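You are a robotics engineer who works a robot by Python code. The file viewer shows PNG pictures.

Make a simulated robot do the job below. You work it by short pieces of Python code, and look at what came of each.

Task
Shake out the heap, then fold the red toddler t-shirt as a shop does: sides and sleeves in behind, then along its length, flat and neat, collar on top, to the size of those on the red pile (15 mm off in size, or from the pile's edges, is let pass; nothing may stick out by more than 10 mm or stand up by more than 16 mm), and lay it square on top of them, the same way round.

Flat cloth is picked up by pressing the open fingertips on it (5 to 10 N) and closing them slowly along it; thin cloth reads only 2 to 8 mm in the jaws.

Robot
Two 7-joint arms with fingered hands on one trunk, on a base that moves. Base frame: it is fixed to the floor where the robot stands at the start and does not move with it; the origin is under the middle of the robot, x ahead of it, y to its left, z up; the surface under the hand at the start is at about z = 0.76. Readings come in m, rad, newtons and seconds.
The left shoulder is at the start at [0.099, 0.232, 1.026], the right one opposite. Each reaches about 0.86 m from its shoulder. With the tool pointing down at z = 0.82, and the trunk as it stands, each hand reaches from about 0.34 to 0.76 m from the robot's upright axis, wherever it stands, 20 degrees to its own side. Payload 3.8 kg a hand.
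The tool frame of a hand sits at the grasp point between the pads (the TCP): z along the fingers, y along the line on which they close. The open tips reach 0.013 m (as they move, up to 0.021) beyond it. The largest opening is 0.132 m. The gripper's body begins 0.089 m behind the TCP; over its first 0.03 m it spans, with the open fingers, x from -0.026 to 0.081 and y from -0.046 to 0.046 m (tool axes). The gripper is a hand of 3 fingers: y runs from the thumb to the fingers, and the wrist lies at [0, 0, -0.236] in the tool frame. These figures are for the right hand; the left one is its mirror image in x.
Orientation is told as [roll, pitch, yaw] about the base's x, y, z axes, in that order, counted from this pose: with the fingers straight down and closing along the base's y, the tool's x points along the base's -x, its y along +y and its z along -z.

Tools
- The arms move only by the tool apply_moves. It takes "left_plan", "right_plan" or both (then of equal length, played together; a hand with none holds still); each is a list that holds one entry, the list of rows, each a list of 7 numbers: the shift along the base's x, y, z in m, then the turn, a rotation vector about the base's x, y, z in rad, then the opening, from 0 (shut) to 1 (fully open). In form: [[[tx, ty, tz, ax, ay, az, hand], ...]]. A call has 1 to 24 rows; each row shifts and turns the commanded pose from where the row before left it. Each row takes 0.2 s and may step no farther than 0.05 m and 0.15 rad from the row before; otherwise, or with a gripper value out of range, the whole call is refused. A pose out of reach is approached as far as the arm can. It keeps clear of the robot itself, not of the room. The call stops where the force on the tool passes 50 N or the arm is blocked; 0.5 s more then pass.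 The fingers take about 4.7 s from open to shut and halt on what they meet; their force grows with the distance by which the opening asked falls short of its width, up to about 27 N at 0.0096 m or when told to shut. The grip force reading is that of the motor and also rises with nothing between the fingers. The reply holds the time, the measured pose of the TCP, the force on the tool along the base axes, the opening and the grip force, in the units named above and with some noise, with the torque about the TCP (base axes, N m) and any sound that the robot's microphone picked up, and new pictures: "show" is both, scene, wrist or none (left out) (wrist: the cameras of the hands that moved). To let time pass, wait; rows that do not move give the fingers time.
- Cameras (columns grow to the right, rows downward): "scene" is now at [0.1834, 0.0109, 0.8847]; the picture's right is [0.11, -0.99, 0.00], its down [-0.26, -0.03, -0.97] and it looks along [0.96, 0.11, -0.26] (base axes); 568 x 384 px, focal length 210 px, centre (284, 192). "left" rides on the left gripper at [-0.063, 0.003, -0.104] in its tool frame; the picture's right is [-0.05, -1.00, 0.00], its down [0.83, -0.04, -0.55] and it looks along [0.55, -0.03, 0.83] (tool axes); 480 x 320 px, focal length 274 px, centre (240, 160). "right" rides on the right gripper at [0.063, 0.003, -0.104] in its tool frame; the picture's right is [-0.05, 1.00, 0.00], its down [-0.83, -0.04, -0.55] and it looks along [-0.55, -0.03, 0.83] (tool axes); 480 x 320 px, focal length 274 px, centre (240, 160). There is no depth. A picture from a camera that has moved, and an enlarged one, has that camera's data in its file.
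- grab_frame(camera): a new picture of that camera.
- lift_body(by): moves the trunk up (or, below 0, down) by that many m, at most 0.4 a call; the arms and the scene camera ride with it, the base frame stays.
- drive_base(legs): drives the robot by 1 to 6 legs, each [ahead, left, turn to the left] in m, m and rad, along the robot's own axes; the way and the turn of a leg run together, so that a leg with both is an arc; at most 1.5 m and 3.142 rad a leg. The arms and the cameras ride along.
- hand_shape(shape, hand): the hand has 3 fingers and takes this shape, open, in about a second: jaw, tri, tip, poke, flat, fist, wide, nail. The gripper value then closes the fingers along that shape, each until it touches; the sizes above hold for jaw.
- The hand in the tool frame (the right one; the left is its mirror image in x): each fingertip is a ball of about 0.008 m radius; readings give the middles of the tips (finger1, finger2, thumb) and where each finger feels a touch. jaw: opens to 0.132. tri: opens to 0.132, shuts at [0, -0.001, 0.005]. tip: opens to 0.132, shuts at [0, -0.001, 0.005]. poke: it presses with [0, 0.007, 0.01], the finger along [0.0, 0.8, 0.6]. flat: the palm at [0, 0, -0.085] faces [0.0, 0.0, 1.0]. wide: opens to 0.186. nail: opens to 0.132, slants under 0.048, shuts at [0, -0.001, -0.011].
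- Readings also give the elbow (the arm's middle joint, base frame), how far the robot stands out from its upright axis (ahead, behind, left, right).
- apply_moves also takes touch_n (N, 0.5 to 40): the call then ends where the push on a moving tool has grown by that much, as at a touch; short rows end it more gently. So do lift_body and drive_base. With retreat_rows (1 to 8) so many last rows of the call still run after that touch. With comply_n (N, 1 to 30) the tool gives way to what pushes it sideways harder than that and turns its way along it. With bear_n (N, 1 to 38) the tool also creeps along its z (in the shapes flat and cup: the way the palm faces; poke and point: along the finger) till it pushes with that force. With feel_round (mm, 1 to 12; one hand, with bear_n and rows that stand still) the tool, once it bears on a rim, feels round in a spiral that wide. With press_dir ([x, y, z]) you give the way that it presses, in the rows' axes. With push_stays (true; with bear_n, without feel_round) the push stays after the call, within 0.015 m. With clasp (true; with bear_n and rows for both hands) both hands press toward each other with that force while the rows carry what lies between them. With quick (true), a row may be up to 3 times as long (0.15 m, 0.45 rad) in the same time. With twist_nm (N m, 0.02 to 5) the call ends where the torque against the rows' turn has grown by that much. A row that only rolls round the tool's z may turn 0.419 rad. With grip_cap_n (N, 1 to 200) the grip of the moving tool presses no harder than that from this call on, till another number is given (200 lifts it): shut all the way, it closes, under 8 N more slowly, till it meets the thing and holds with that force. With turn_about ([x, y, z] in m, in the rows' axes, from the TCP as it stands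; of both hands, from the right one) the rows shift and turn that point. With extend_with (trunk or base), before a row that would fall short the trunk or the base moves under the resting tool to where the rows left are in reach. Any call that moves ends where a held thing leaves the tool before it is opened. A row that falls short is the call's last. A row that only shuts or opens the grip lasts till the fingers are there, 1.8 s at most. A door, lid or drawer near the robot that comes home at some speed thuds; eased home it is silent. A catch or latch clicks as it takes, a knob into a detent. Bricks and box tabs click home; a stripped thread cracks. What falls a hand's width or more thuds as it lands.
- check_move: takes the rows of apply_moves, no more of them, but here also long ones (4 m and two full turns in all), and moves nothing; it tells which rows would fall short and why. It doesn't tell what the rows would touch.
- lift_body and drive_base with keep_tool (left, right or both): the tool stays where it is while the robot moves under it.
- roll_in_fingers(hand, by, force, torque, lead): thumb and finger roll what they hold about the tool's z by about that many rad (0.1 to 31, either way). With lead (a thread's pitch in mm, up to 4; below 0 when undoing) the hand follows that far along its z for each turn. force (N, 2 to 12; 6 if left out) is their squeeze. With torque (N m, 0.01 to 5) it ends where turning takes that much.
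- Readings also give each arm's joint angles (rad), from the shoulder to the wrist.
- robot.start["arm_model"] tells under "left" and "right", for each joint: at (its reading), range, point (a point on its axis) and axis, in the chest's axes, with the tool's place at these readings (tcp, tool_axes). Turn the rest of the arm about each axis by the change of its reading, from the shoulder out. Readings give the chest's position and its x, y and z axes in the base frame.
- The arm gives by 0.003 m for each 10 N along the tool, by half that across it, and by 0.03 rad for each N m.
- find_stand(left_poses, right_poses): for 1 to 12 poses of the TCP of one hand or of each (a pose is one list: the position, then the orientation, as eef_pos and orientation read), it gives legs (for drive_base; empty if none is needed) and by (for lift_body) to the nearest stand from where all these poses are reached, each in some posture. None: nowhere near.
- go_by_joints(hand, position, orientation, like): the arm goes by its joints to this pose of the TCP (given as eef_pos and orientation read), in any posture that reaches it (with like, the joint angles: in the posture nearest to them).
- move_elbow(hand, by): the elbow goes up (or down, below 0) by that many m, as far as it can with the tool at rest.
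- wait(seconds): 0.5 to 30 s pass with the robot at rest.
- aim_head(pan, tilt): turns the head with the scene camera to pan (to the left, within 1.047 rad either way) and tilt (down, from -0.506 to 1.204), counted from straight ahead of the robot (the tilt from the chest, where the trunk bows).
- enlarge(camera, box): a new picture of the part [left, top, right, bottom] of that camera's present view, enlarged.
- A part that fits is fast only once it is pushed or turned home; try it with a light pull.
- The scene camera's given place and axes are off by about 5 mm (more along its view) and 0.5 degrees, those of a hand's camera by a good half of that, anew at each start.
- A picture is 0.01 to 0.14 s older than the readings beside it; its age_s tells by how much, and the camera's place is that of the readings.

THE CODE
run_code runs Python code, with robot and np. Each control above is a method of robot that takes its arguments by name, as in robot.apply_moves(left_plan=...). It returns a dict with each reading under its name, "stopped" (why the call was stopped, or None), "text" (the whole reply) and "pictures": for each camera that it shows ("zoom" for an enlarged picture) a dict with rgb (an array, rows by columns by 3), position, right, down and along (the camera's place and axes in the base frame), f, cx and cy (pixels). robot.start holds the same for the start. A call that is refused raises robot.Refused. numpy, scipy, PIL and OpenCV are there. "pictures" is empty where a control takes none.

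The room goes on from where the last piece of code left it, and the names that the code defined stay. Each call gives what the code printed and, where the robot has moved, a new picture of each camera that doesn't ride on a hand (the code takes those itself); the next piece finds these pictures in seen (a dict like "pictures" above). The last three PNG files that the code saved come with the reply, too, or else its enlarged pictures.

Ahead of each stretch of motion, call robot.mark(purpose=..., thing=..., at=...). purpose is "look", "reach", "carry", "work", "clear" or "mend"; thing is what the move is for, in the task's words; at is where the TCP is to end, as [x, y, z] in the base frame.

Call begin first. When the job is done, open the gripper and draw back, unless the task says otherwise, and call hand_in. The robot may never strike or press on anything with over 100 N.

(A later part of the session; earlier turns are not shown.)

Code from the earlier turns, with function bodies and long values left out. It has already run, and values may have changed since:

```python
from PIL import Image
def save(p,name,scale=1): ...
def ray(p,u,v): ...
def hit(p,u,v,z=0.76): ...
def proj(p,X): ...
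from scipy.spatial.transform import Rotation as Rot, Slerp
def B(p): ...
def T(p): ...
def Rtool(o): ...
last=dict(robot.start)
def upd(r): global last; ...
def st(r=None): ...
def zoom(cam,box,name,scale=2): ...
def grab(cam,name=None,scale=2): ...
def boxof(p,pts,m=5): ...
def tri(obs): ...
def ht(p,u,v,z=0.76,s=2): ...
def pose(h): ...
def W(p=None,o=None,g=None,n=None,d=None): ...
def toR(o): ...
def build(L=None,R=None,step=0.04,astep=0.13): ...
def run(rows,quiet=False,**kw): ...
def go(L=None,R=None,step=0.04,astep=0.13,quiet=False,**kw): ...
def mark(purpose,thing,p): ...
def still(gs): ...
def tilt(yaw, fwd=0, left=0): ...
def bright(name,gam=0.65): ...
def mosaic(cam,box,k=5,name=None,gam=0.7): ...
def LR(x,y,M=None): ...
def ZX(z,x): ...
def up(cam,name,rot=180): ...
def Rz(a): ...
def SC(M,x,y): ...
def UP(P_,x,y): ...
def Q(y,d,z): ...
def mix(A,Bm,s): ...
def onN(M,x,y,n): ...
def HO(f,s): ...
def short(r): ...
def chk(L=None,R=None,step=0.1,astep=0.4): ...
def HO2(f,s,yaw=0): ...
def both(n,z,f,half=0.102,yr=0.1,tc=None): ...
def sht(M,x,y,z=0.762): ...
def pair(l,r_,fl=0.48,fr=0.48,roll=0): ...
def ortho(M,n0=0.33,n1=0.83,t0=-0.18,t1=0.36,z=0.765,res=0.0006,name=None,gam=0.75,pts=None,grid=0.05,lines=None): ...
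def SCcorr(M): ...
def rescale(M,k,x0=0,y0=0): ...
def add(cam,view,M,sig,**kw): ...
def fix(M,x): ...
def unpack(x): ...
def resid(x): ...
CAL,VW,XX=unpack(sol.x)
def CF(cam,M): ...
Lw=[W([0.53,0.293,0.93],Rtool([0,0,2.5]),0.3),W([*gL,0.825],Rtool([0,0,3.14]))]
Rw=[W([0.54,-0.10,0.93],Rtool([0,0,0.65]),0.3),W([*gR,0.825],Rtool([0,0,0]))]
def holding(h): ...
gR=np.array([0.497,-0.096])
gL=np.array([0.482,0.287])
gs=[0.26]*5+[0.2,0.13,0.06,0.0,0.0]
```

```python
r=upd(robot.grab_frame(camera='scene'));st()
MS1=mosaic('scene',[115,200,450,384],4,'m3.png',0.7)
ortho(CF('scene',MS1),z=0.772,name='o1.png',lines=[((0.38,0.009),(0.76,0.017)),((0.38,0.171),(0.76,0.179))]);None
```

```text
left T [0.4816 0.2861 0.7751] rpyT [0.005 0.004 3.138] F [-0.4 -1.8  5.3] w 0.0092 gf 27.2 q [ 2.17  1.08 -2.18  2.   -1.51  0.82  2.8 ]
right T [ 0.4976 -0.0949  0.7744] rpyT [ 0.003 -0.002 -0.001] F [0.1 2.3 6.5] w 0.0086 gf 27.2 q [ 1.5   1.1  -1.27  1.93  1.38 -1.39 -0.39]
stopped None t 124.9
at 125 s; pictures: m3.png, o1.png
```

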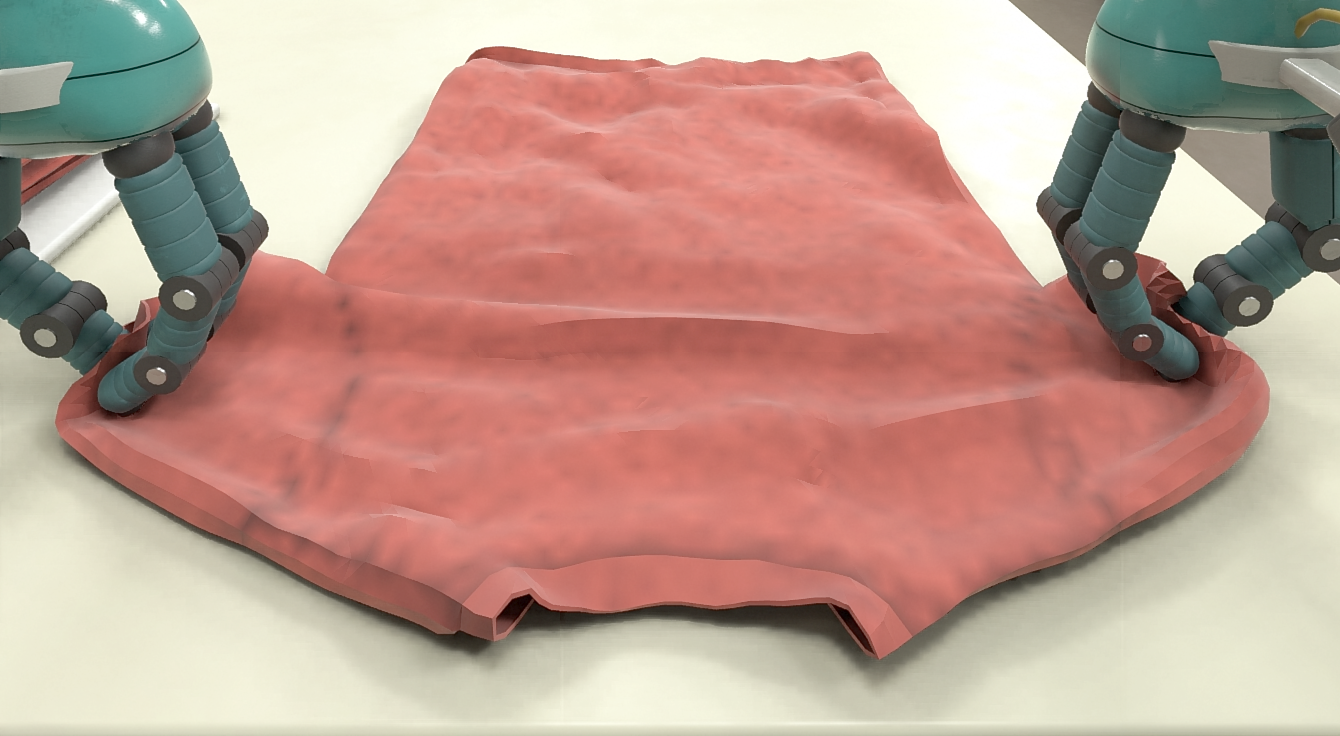

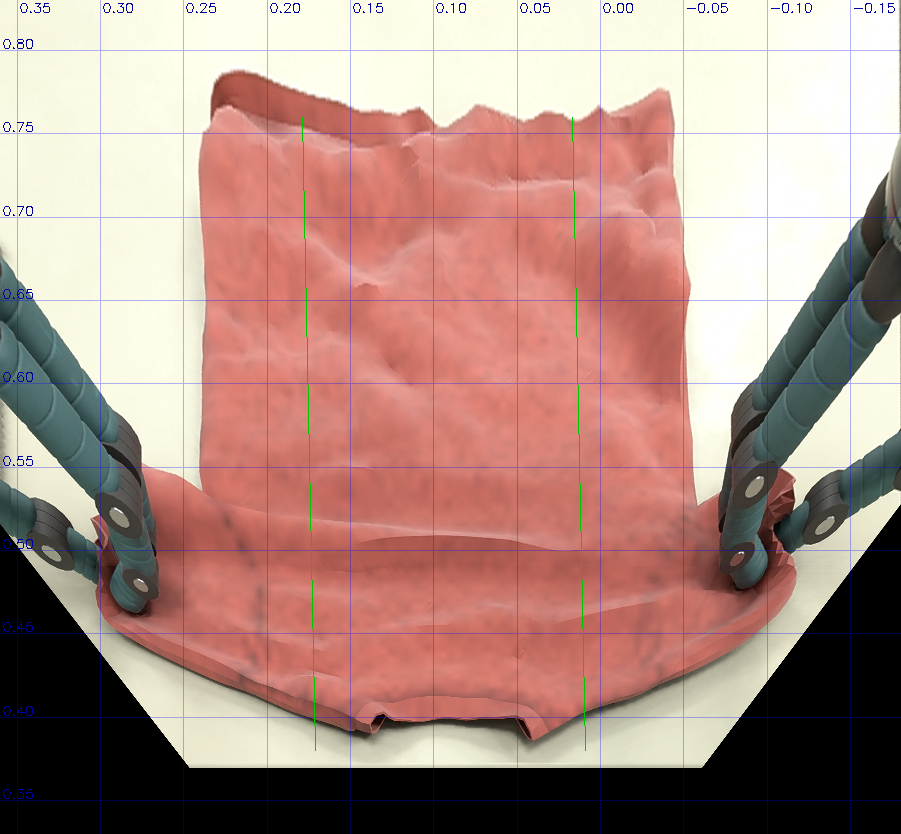

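```python
Rw=[W([0.497,-0.088,0.80],Rtool([0.05,0,0]),n=2),W([0.497,-0.05,0.838],Rtool([0.03,0,0])),W([0.497,0.0,0.853],Rtool([-0.05,0,0])),W([0.497,0.05,0.842],Rtool([-0.14,0,0])),W([0.497,0.085,0.815],Rtool([-0.2,0,0]))]
if chk(R=Rw+[W([0.497,0.105,0.795])],step=0.05):
    mark('work','red toddler t-shirt: fold the right side and sleeve in',[0.497,0.10,0.795])
    r=go(R=Rw,step=0.02);print(holding('left'),holding('right'))
    MS2=mosaic('scene',[115,200,450,384],4,'m3.png',0.7)
    PL=up('left','l.png',0);PR=up('right','r.png',0)
```

```text
['every row is in reach']
  >> right joints allow a turn about the tool's z of: [3.142, -2.793]
left T [0.4819 0.286  0.775 ] rpyT [0.005 0.002 3.136] F [-0.9 -0.7  7.1] w 0.0088 gf 27.3 q [ 2.17  1.08 -2.18  2.   -1.51  0.82  2.8 ]
right T [0.4962 0.0841 0.8126] rpyT [-0.201 -0.003  0.   ] F [ 0.5 -0.1  0. ] w 0.0067 gf 26.5 q [ 1.79  0.5  -1.35  1.58  1.42 -1.68 -0.11]
stopped None t 128.2
(-0.0043, 0.0109) (-0.005, 0.012650000000000002)
at 128 s; pictures: scene, m3.png, l.png, r.png
```

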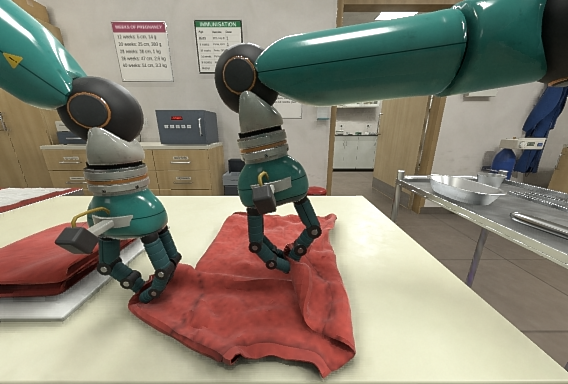

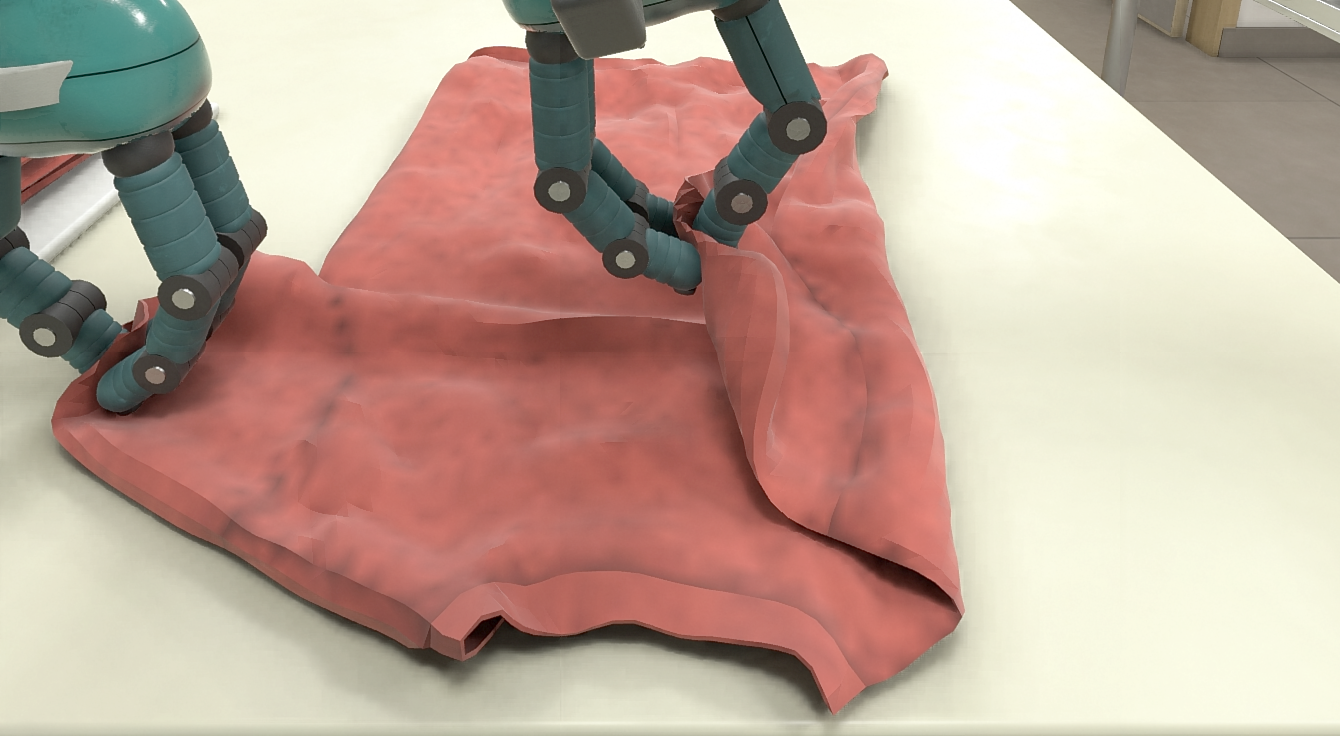

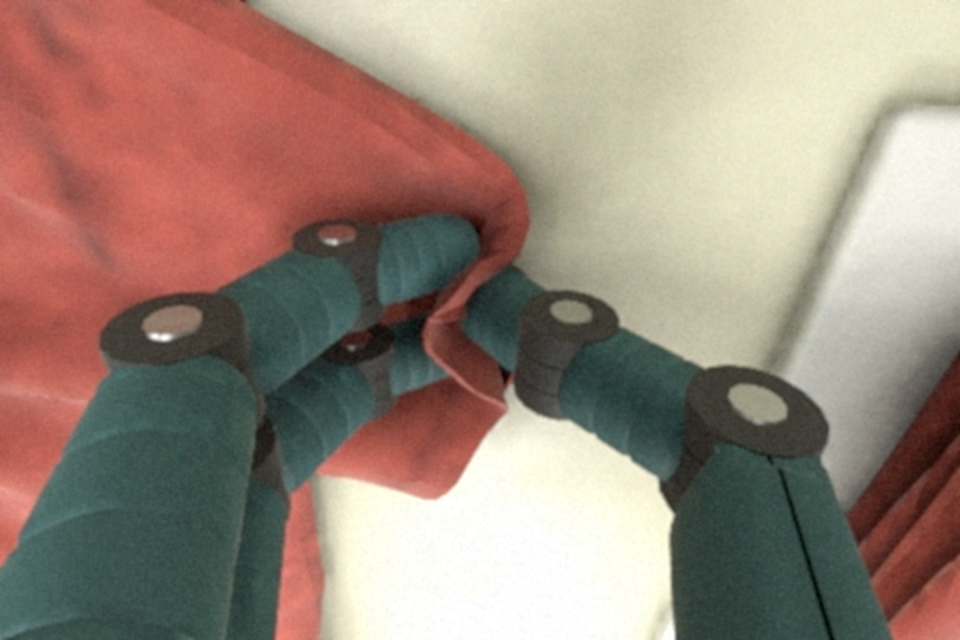

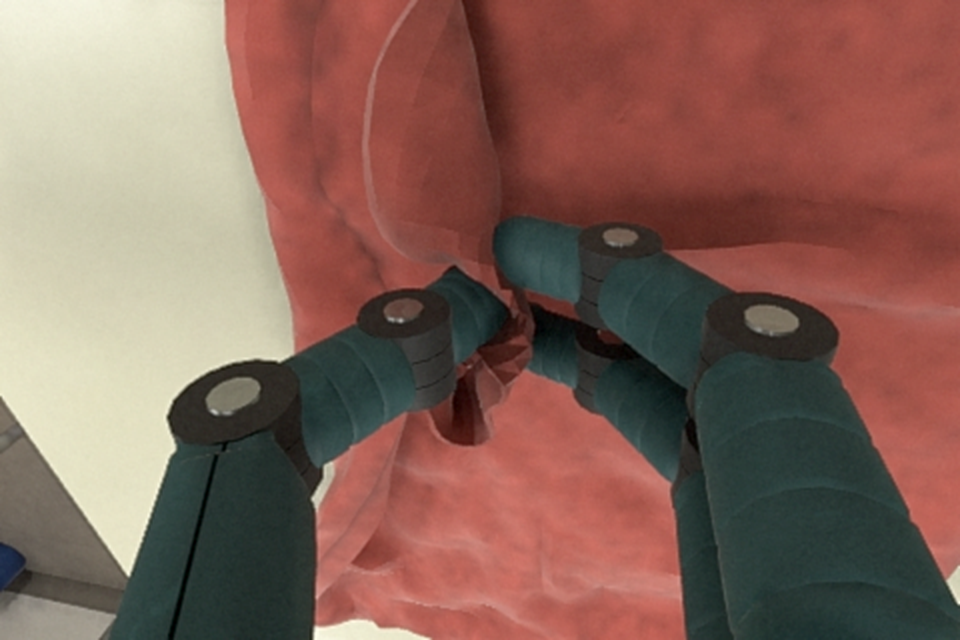

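```python
FL=[((0.38,0.009),(0.76,0.017)),((0.38,0.171),(0.76,0.179))]
a=ortho(CF('scene',MS2),0.35,0.80,-0.08,0.26,z=0.774,lines=FL,grid=0.02)
b=ortho(CF('right',PR),0.35,0.80,-0.08,0.26,z=0.774,lines=FL,grid=0.02)
Image.fromarray(np.hstack([a,b])).save('o1.png')
```

```text
at 128 s; pictures: o1.png
```

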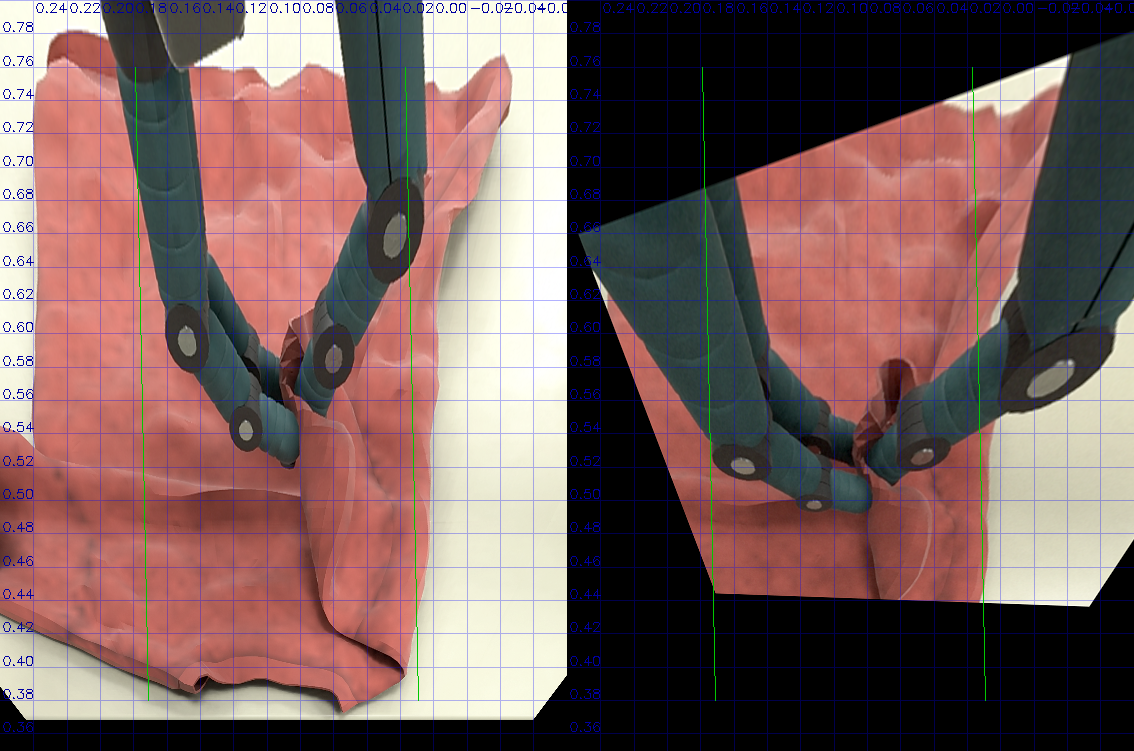

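```python
FL=[((0.38,0.018),(0.76,0.017)),((0.38,0.180),(0.76,0.179))]
r=go(R=[W([0.494,0.103,0.803],Rtool([-0.25,0,0])),W([0.491,0.113,0.792],Rtool([-0.28,0,0]))],step=0.01);print(holding('left'),holding('right'))
MS2=mosaic('scene',[115,200,450,384],4,'m3.png',0.7);PR=grab('right')
a=ortho(CF('scene',MS2),0.35,0.80,-0.08,0.26,z=0.774,lines=FL,grid=0.02)
b=ortho(CF('right',PR),0.35,0.80,-0.08,0.26,z=0.774,lines=FL,grid=0.02)
Image.fromarray(np.hstack([a,b])).save('o1.png')
```

```text
>> right joints allow a turn about the tool's z of: [3.142, -2.793]
left T [0.4818 0.286  0.775 ] rpyT [0.005 0.002 3.138] F [-0.6 -0.9  7.3] w 0.0088 gf 27.3 q [ 2.17  1.08 -2.18  2.   -1.51  0.82  2.8 ]
right T [0.4914 0.1131 0.7918] rpyT [-0.284  0.002 -0.   ] F [ 0.6 -0.3 -0.3] w 0.0067 gf 26.8 q [ 1.8   0.34 -1.4   1.42  1.4  -1.71 -0.11]
stopped None t 130.0
(-0.0043, 0.0109) (-0.005, 0.012650000000000002)
at 130 s; pictures: scene, m3.png, o1.png
```

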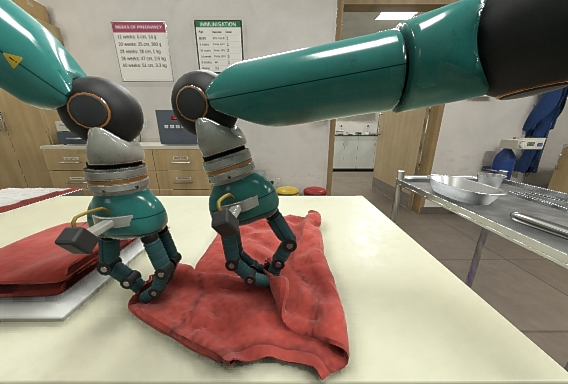

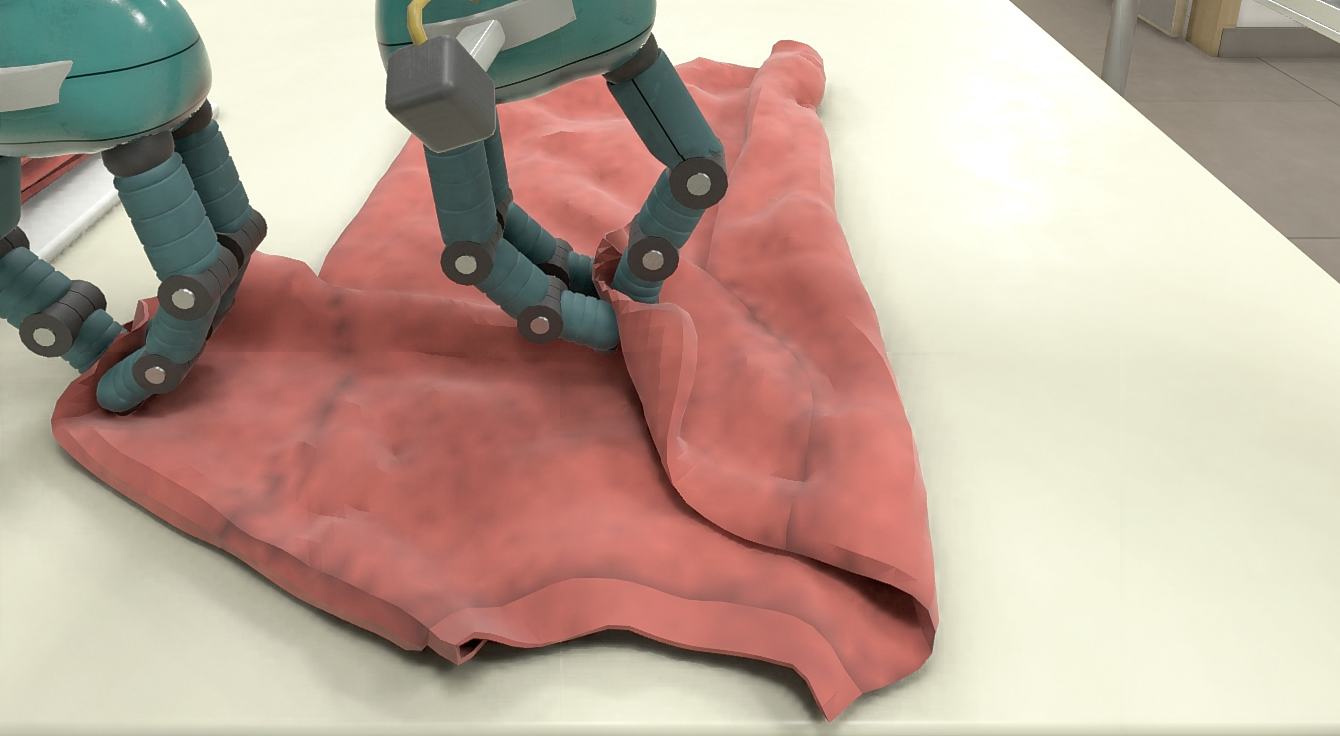

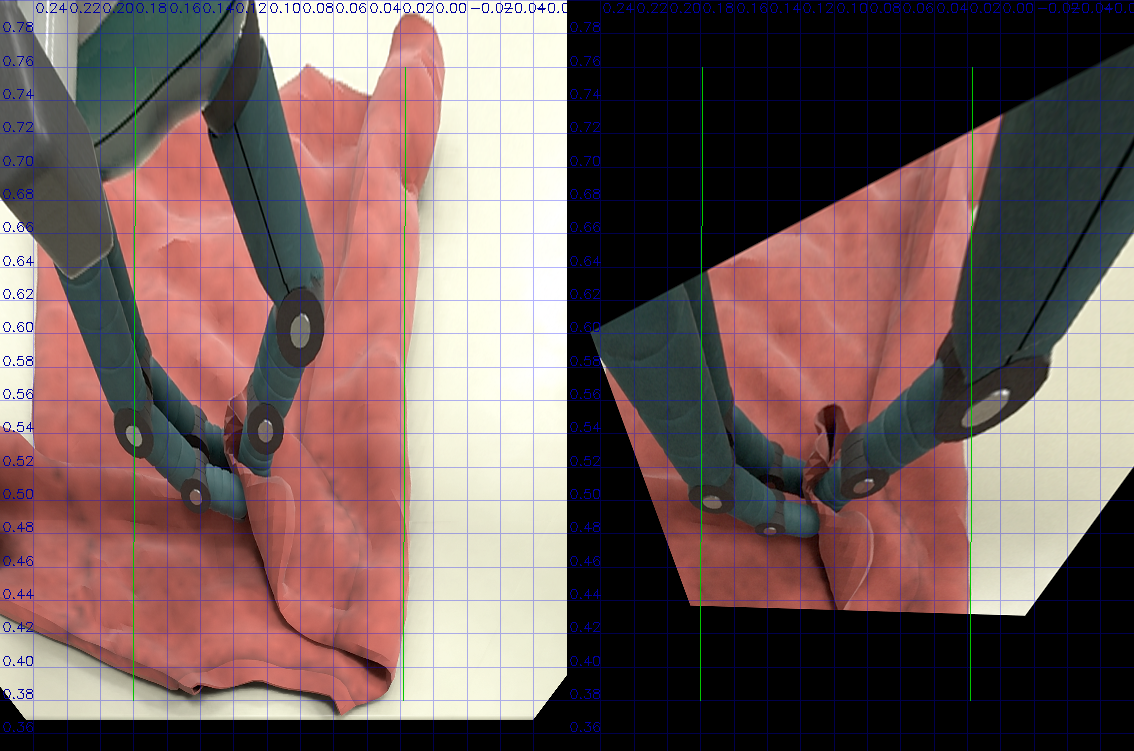

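```python
mark('clear','red toddler t-shirt: let the right sleeve go',[0.58,-0.06,1.0])
Rw=[W([0.491,0.124,0.797],Rtool([-0.2,0,0]),0.27,n=5),W([0.491,0.145,0.806],Rtool([-0.05,0,0]),n=3),W([0.495,0.135,0.85],Rtool([0,0,0]),n=2),W([0.53,0.05,0.93],Rtool([0,0,0.6]),0.6),W([0.56,-0.07,1.0],ZX([0.12,0,-1],[0,-1,0]))]
if chk(R=Rw,step=0.05):
    r=go(R=Rw,step=0.035)
    MS2=mosaic('scene',[115,200,450,384],4,'m3.png',0.7);PR=up('right','r.png',0)
    a=ortho(CF('scene',MS2),0.35,0.80,-0.08,0.26,z=0.774,lines=FL,grid=0.02)
    b=ortho(CF('right',PR),0.35,0.80,-0.08,0.26,z=0.774,lines=FL,grid=0.02)
    Image.fromarray(np.hstack([a,b])).save('o1.png')
```

```text
['every row is in reach']
  >> right joints allow a turn about the tool's z of: [5.061, -0.873]
left T [0.4818 0.286  0.775 ] rpyT [0.005 0.002 3.138] F [-0.9 -1.4  7.4] w 0.0088 gf 26.8 q [ 2.16  1.08 -2.18  2.   -1.51  0.82  2.8 ]
right T [ 0.5593 -0.0705  0.9993] rpyT [-0.119  0.     1.571] F [0.6 0.1 0. ] w 0.0777 gf 0.0 q [ 1.85  1.07 -1.03  1.77  1.62 -1.75 -2.02]
stopped None t 135.2
at 135 s; pictures: scene, m3.png, r.png, o1.png
```

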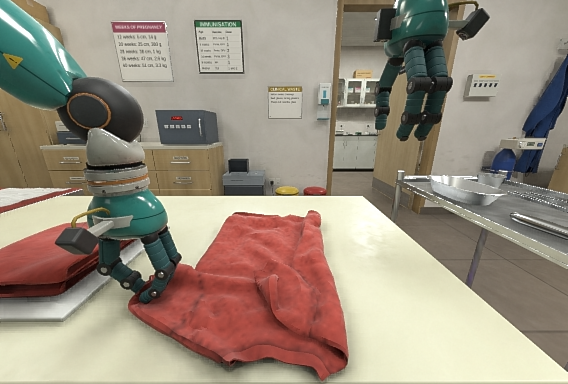

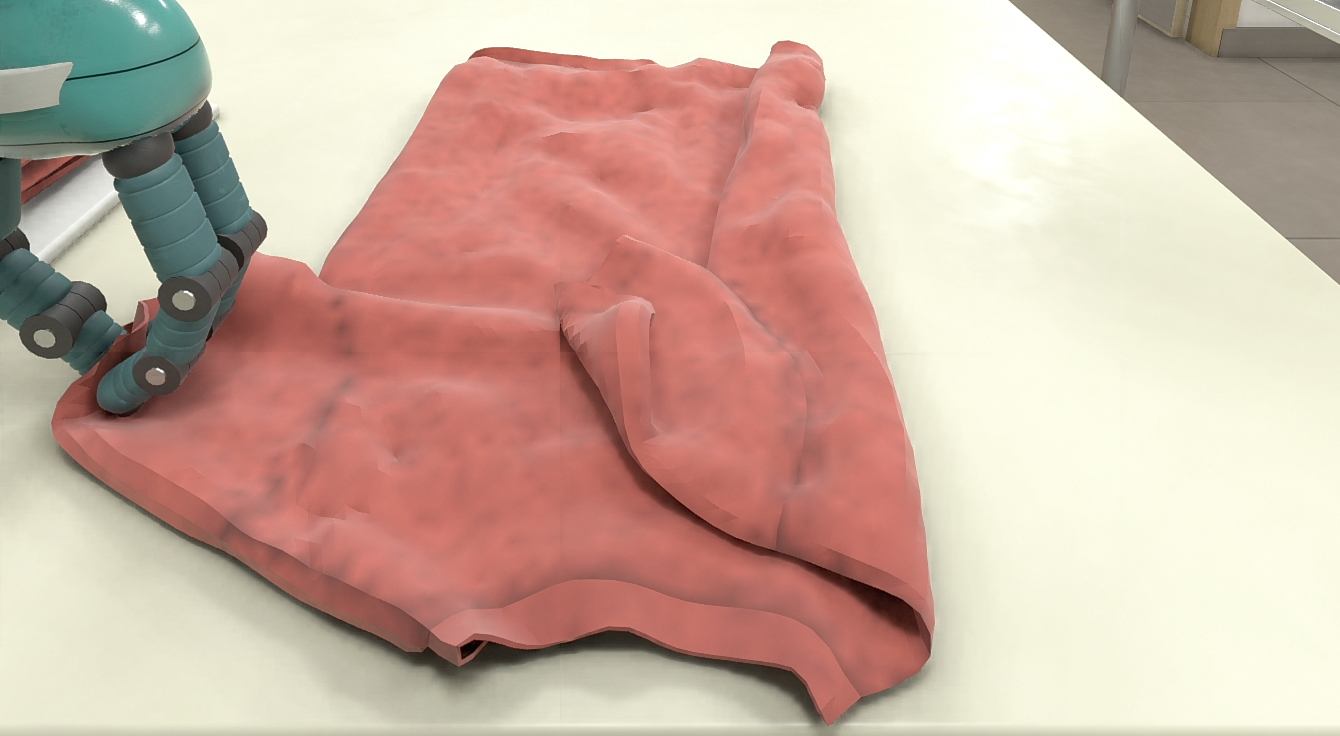

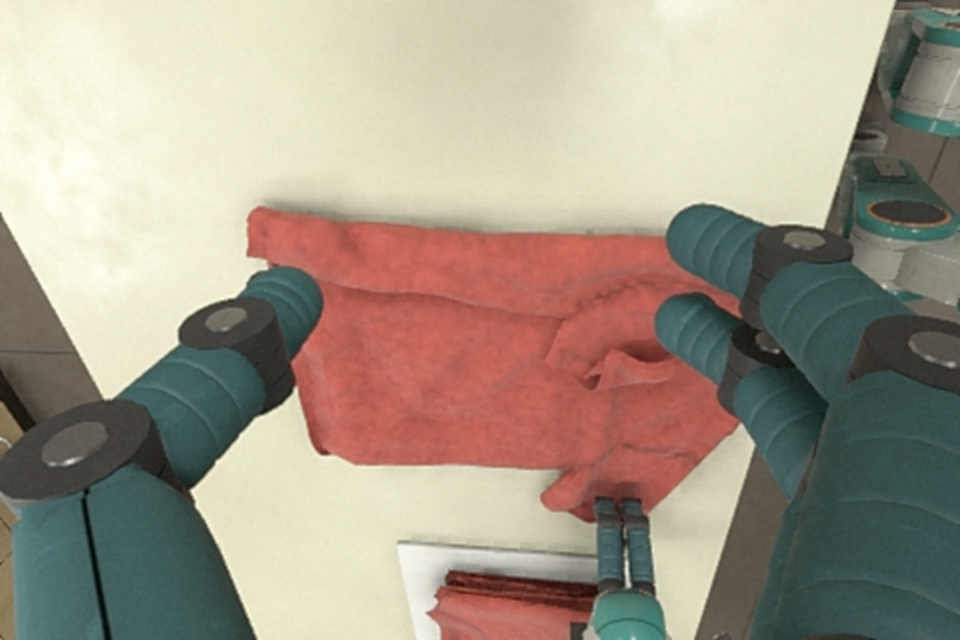

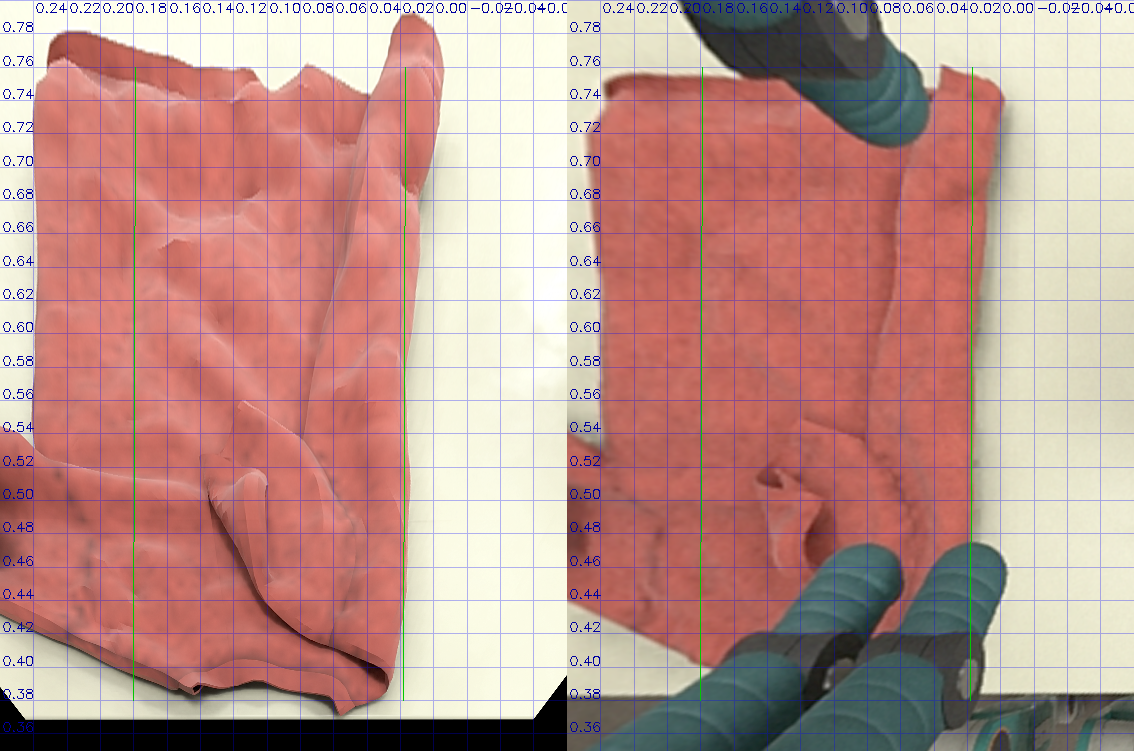

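```python
Ma=mosaic('right',[260,130,360,215],6,'m1.png',0.8)
Mb=mosaic('scene',[240,250,330,345],6,'m2.png',0.7)
Mc=mosaic('right',[110,90,200,160],6,'m3.png',0.8)
```

```text
at 135 s; pictures: m1.png, m2.png, m3.png
```

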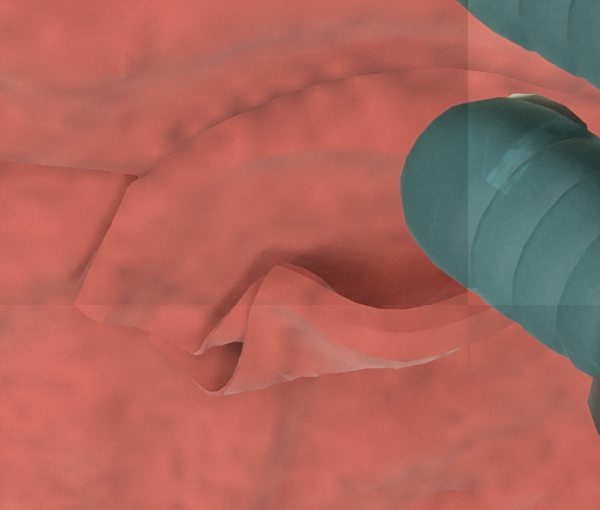

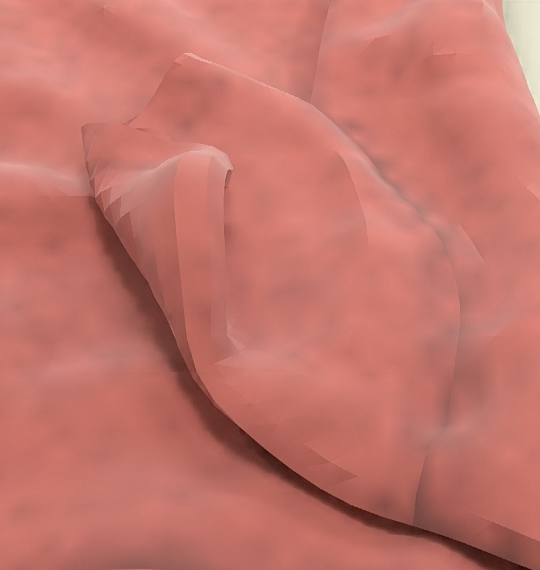

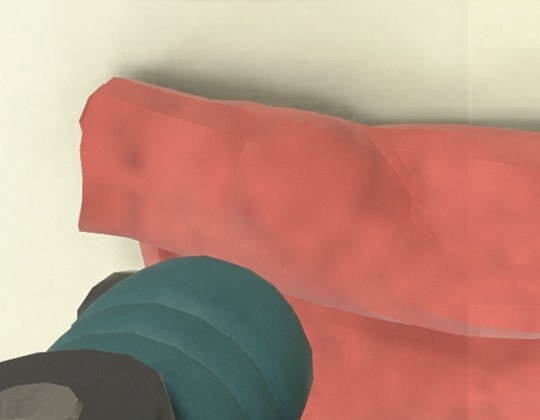

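```python
A=CF('right',Ma);Bs=CF('scene',Mb)
print('tip',tri([(A,278,265),(Bs,228,165)]))
print('outer',tri([(A,215,392),(Bs,83,127)]))
print('cuff bottom',tri([(A,76,303),(Bs,187,54)]))
print('underarm',tri([(A,138,177),(Bs,312,102)]))
Mh=mosaic('scene',[285,200,335,235],6,'m2.png',0.7)
print('hem',tri([(CF('right',Mc),80,230),(CF('scene',Mh),140,62)]))
```

```text
tip (array([0.5014, 0.1003, 0.7819]), array([0.0001, 0.0001]))
outer (array([0.5137, 0.1384, 0.7839]), array([0.0003, 0.0003]))
cuff bottom (array([0.5484, 0.1136, 0.7819]), array([0.0003, 0.0003]))
underarm (array([0.5343, 0.0788, 0.7768]), array([0.0011, 0.0011]))
hem (array([0.7511, 0.0275, 0.79  ]), array([0.0002, 0.0002]))
at 135 s; pictures: m2.png
```

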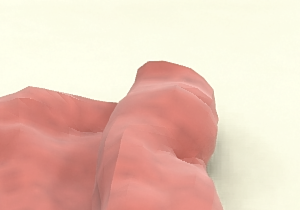

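```python
def Rx(a): return Rot.from_euler('x',a).as_matrix()
def Ry(a): return Rot.from_euler('y',a).as_matrix()
YP=Rtool([0,0,3.138])
Lw=[W([0.482,0.280,0.80],Rx(-0.05)@YP,n=2),W([0.483,0.242,0.838],Rx(-0.03)@YP),W([0.484,0.192,0.855],Rx(0.05)@YP),W([0.484,0.142,0.846],Rx(0.14)@YP),W([0.483,0.11,0.824],Rx(0.2)@YP),W([0.482,0.092,0.806],Rx(0.25)@YP)]
Rw=[W([0.57,-0.085,1.0]),W([0.59,-0.11,1.0]),W([0.60,-0.12,1.0]),W(),W(),W()]
if chk(L=Lw,R=Rw,step=0.05):
    mark('work','red toddler t-shirt: fold the left side and sleeve in',[0.482,0.085,0.80])
    r=go(L=Lw,R=Rw,step=0.02);print(holding('left'))
    MS2=mosaic('scene',[165,200,400,384],4,'m3.png',0.7);PL=grab('left');PR=grab('right')
    a=ortho(CF('scene',MS2),0.35,0.80,-0.04,0.26,z=0.774,lines=FL,grid=0.02)
    b=ortho(CF('left',PL),0.35,0.80,-0.04,0.26,z=0.774,lines=FL,grid=0.02)
    Image.fromarray(np.hstack([a,b])).save('o1.png')
```

```text
['every row is in reach']
  >> left joints allow a turn about the tool's z of: [5.934, 0.0] | right joints allow a turn about the tool's z of: [5.236, -0.698]
left T [0.4823 0.0939 0.8041] rpyT [-0.253 -0.004  3.136] F [0.2 0.4 0.3] w 0.008 gf 27.1 q [ 2.31  0.39 -2.06  1.59 -1.18  1.12  3.  ]
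right T [ 0.6006 -0.1192  1.0005] rpyT [-0.12   0.002  1.567] F [ 0.4 -0.2 -0.1] w 0.0777 gf 0.1 q [ 1.85  1.12 -1.05  1.61  1.6  -1.73 -2.23]
stopped None t 138.6
(-0.0043, 0.01115)
at 139 s; pictures: scene, m3.png, o1.png
```

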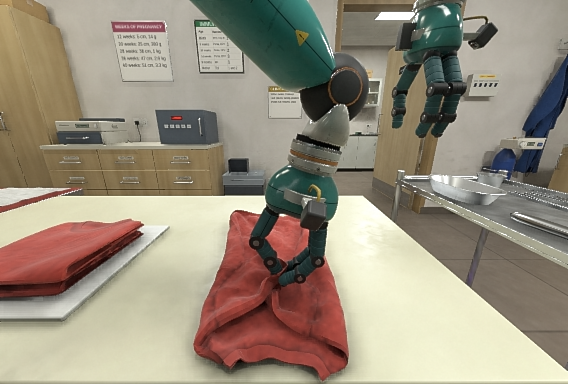

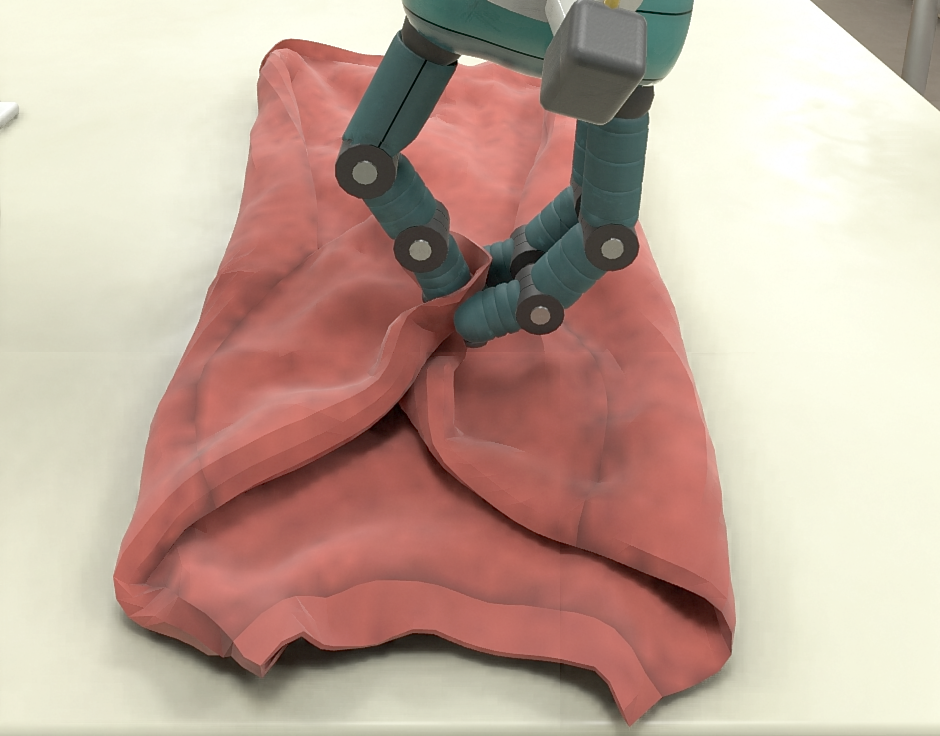

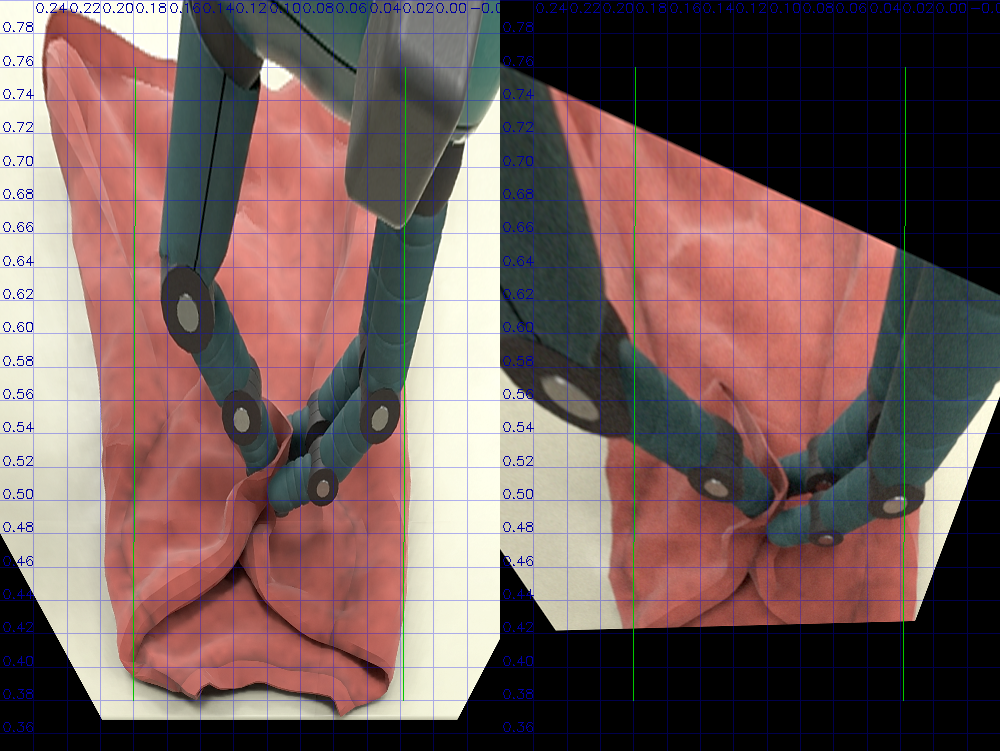

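```python
YP2=Rtool([0,0,2.98])
Lw=[W([0.480,0.078,0.80],Rx(0.27)@YP2,n=2),W([0.478,0.063,0.795],Rx(0.28)@YP2,n=2)]
if chk(L=Lw,step=0.05):
    r=go(L=Lw,step=0.01);print(holding('left'))
    MS2=mosaic('scene',[165,200,400,384],4,'m3.png',0.7);PL=grab('left');PR=grab('right')
    a=ortho(CF('scene',MS2),0.35,0.80,-0.04,0.26,z=0.776,lines=FL,grid=0.02)
    b=ortho(CF('left',PL),0.35,0.80,-0.04,0.26,z=0.776,lines=FL,grid=0.02)
    Image.fromarray(np.hstack([a,b])).save('o1.png')
```

```text
['every row is in reach']
  >> left joints allow a turn about the tool's z of: [5.934, -0.175]
left T [0.4776 0.0621 0.7944] rpyT [-0.281 -0.047  2.986] F [0.1 0.1 0.2] w 0.008 gf 26.9 q [ 2.27  0.28 -2.02  1.48 -1.17  1.18  2.86]
right T [ 0.6004 -0.1193  1.0003] rpyT [-0.12   0.002  1.567] F [ 0.5 -0.2 -0.2] w 0.0777 gf 0.1 q [ 1.85  1.12 -1.05  1.61  1.6  -1.73 -2.23]
stopped None t 140.1
(-0.0043, 0.01115)
at 140 s; pictures: scene, m3.png, o1.png
```

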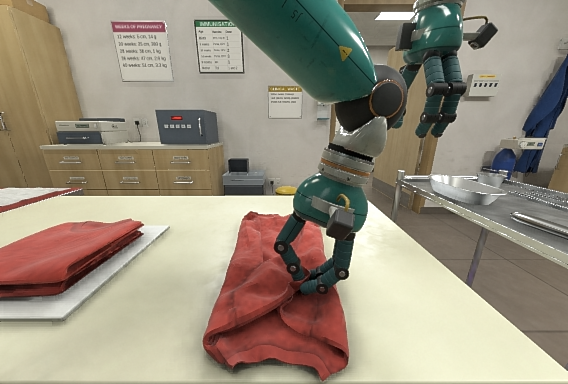

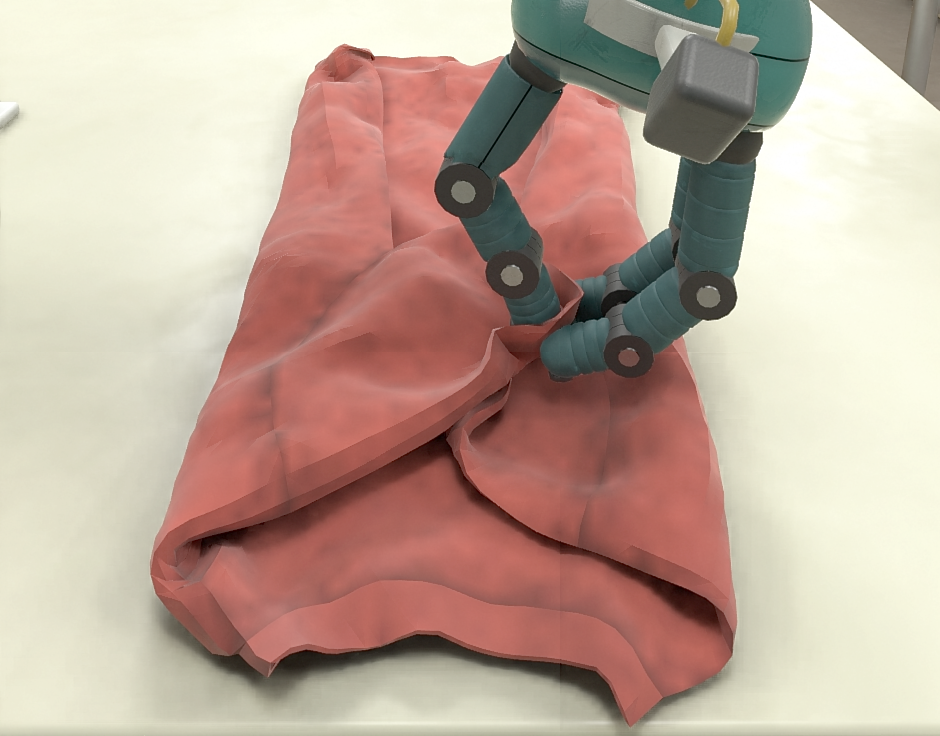

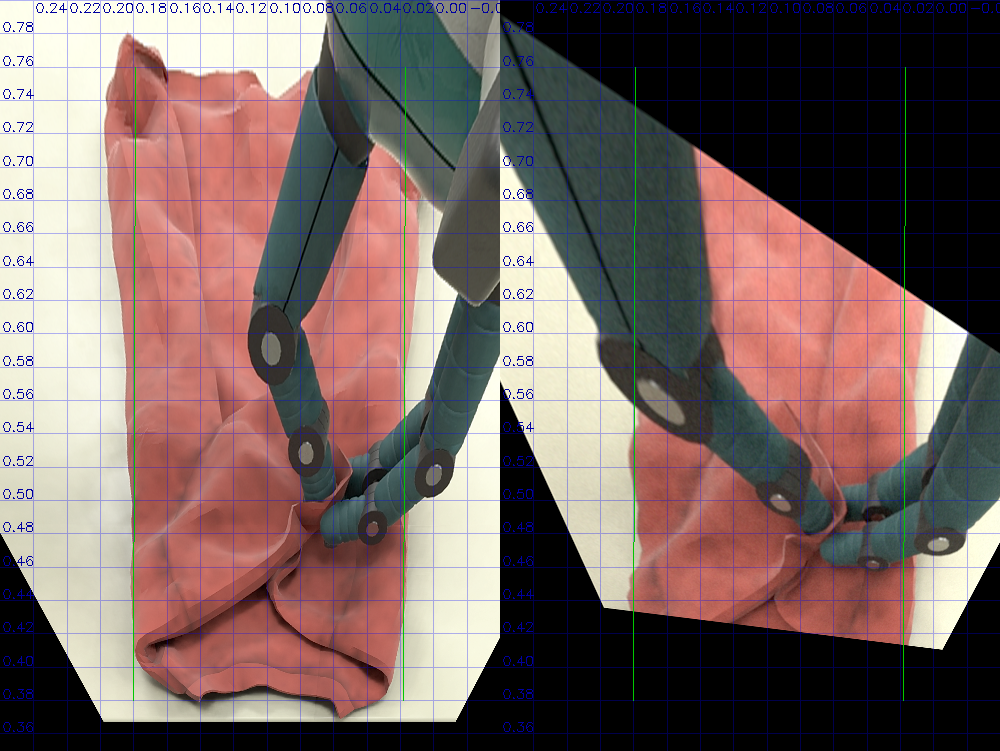

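```python
mark('clear','red toddler t-shirt: let the left sleeve go',[0.60,0.26,1.0])
Lw=[W([0.478,0.052,0.801],Rx(0.18)@YP2,0.27,n=5),W([0.478,0.032,0.808],Rx(0.05)@YP2,n=3),W([0.482,0.045,0.855],YP2,n=2),W([0.53,0.14,0.93],Rtool([0,0,2.4]),0.6),W([0.60,0.26,1.0],ZX([0.12,0,-1],[0,-1,0]))]
if chk(L=Lw,step=0.05):
    r=go(L=Lw,step=0.035)
    MS2=mosaic('scene',[180,195,380,384],5,'m3.png',0.7)
    ML1=mosaic('left',[0,60,400,260],3);MR1=mosaic('right',[120,90,480,290],3)
    a=ortho(CF('left',ML1),0.35,0.80,-0.04,0.24,z=0.776,lines=FL,grid=0.02)
    b=ortho(CF('right',MR1),0.35,0.80,-0.04,0.24,z=0.776,lines=FL,grid=0.02)
    c_=ortho(CF('scene',MS2),0.35,0.80,-0.04,0.24,z=0.776,lines=FL,grid=0.02)
    Image.fromarray(np.hstack([a,c_,b])).save('o1.png')
```

```text
['every row is in reach']
  >> left joints allow a turn about the tool's z of: [3.84, -2.094]
left T [0.6008 0.2607 1.    ] rpyT [-0.119  0.009  1.576] F [-0.2  0.2  0.3] w 0.079 gf 0.1 q [ 2.29  1.11 -1.72  1.6  -1.24  1.37  0.92]
right T [ 0.6005 -0.1192  1.    ] rpyT [-0.12   0.002  1.567] F [ 0.4 -0.1  0.1] w 0.0777 gf 0.1 q [ 1.84  1.12 -1.05  1.61  1.6  -1.73 -2.23]
stopped None t 145.3
at 145 s; pictures: scene, m3.png, o1.png
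```

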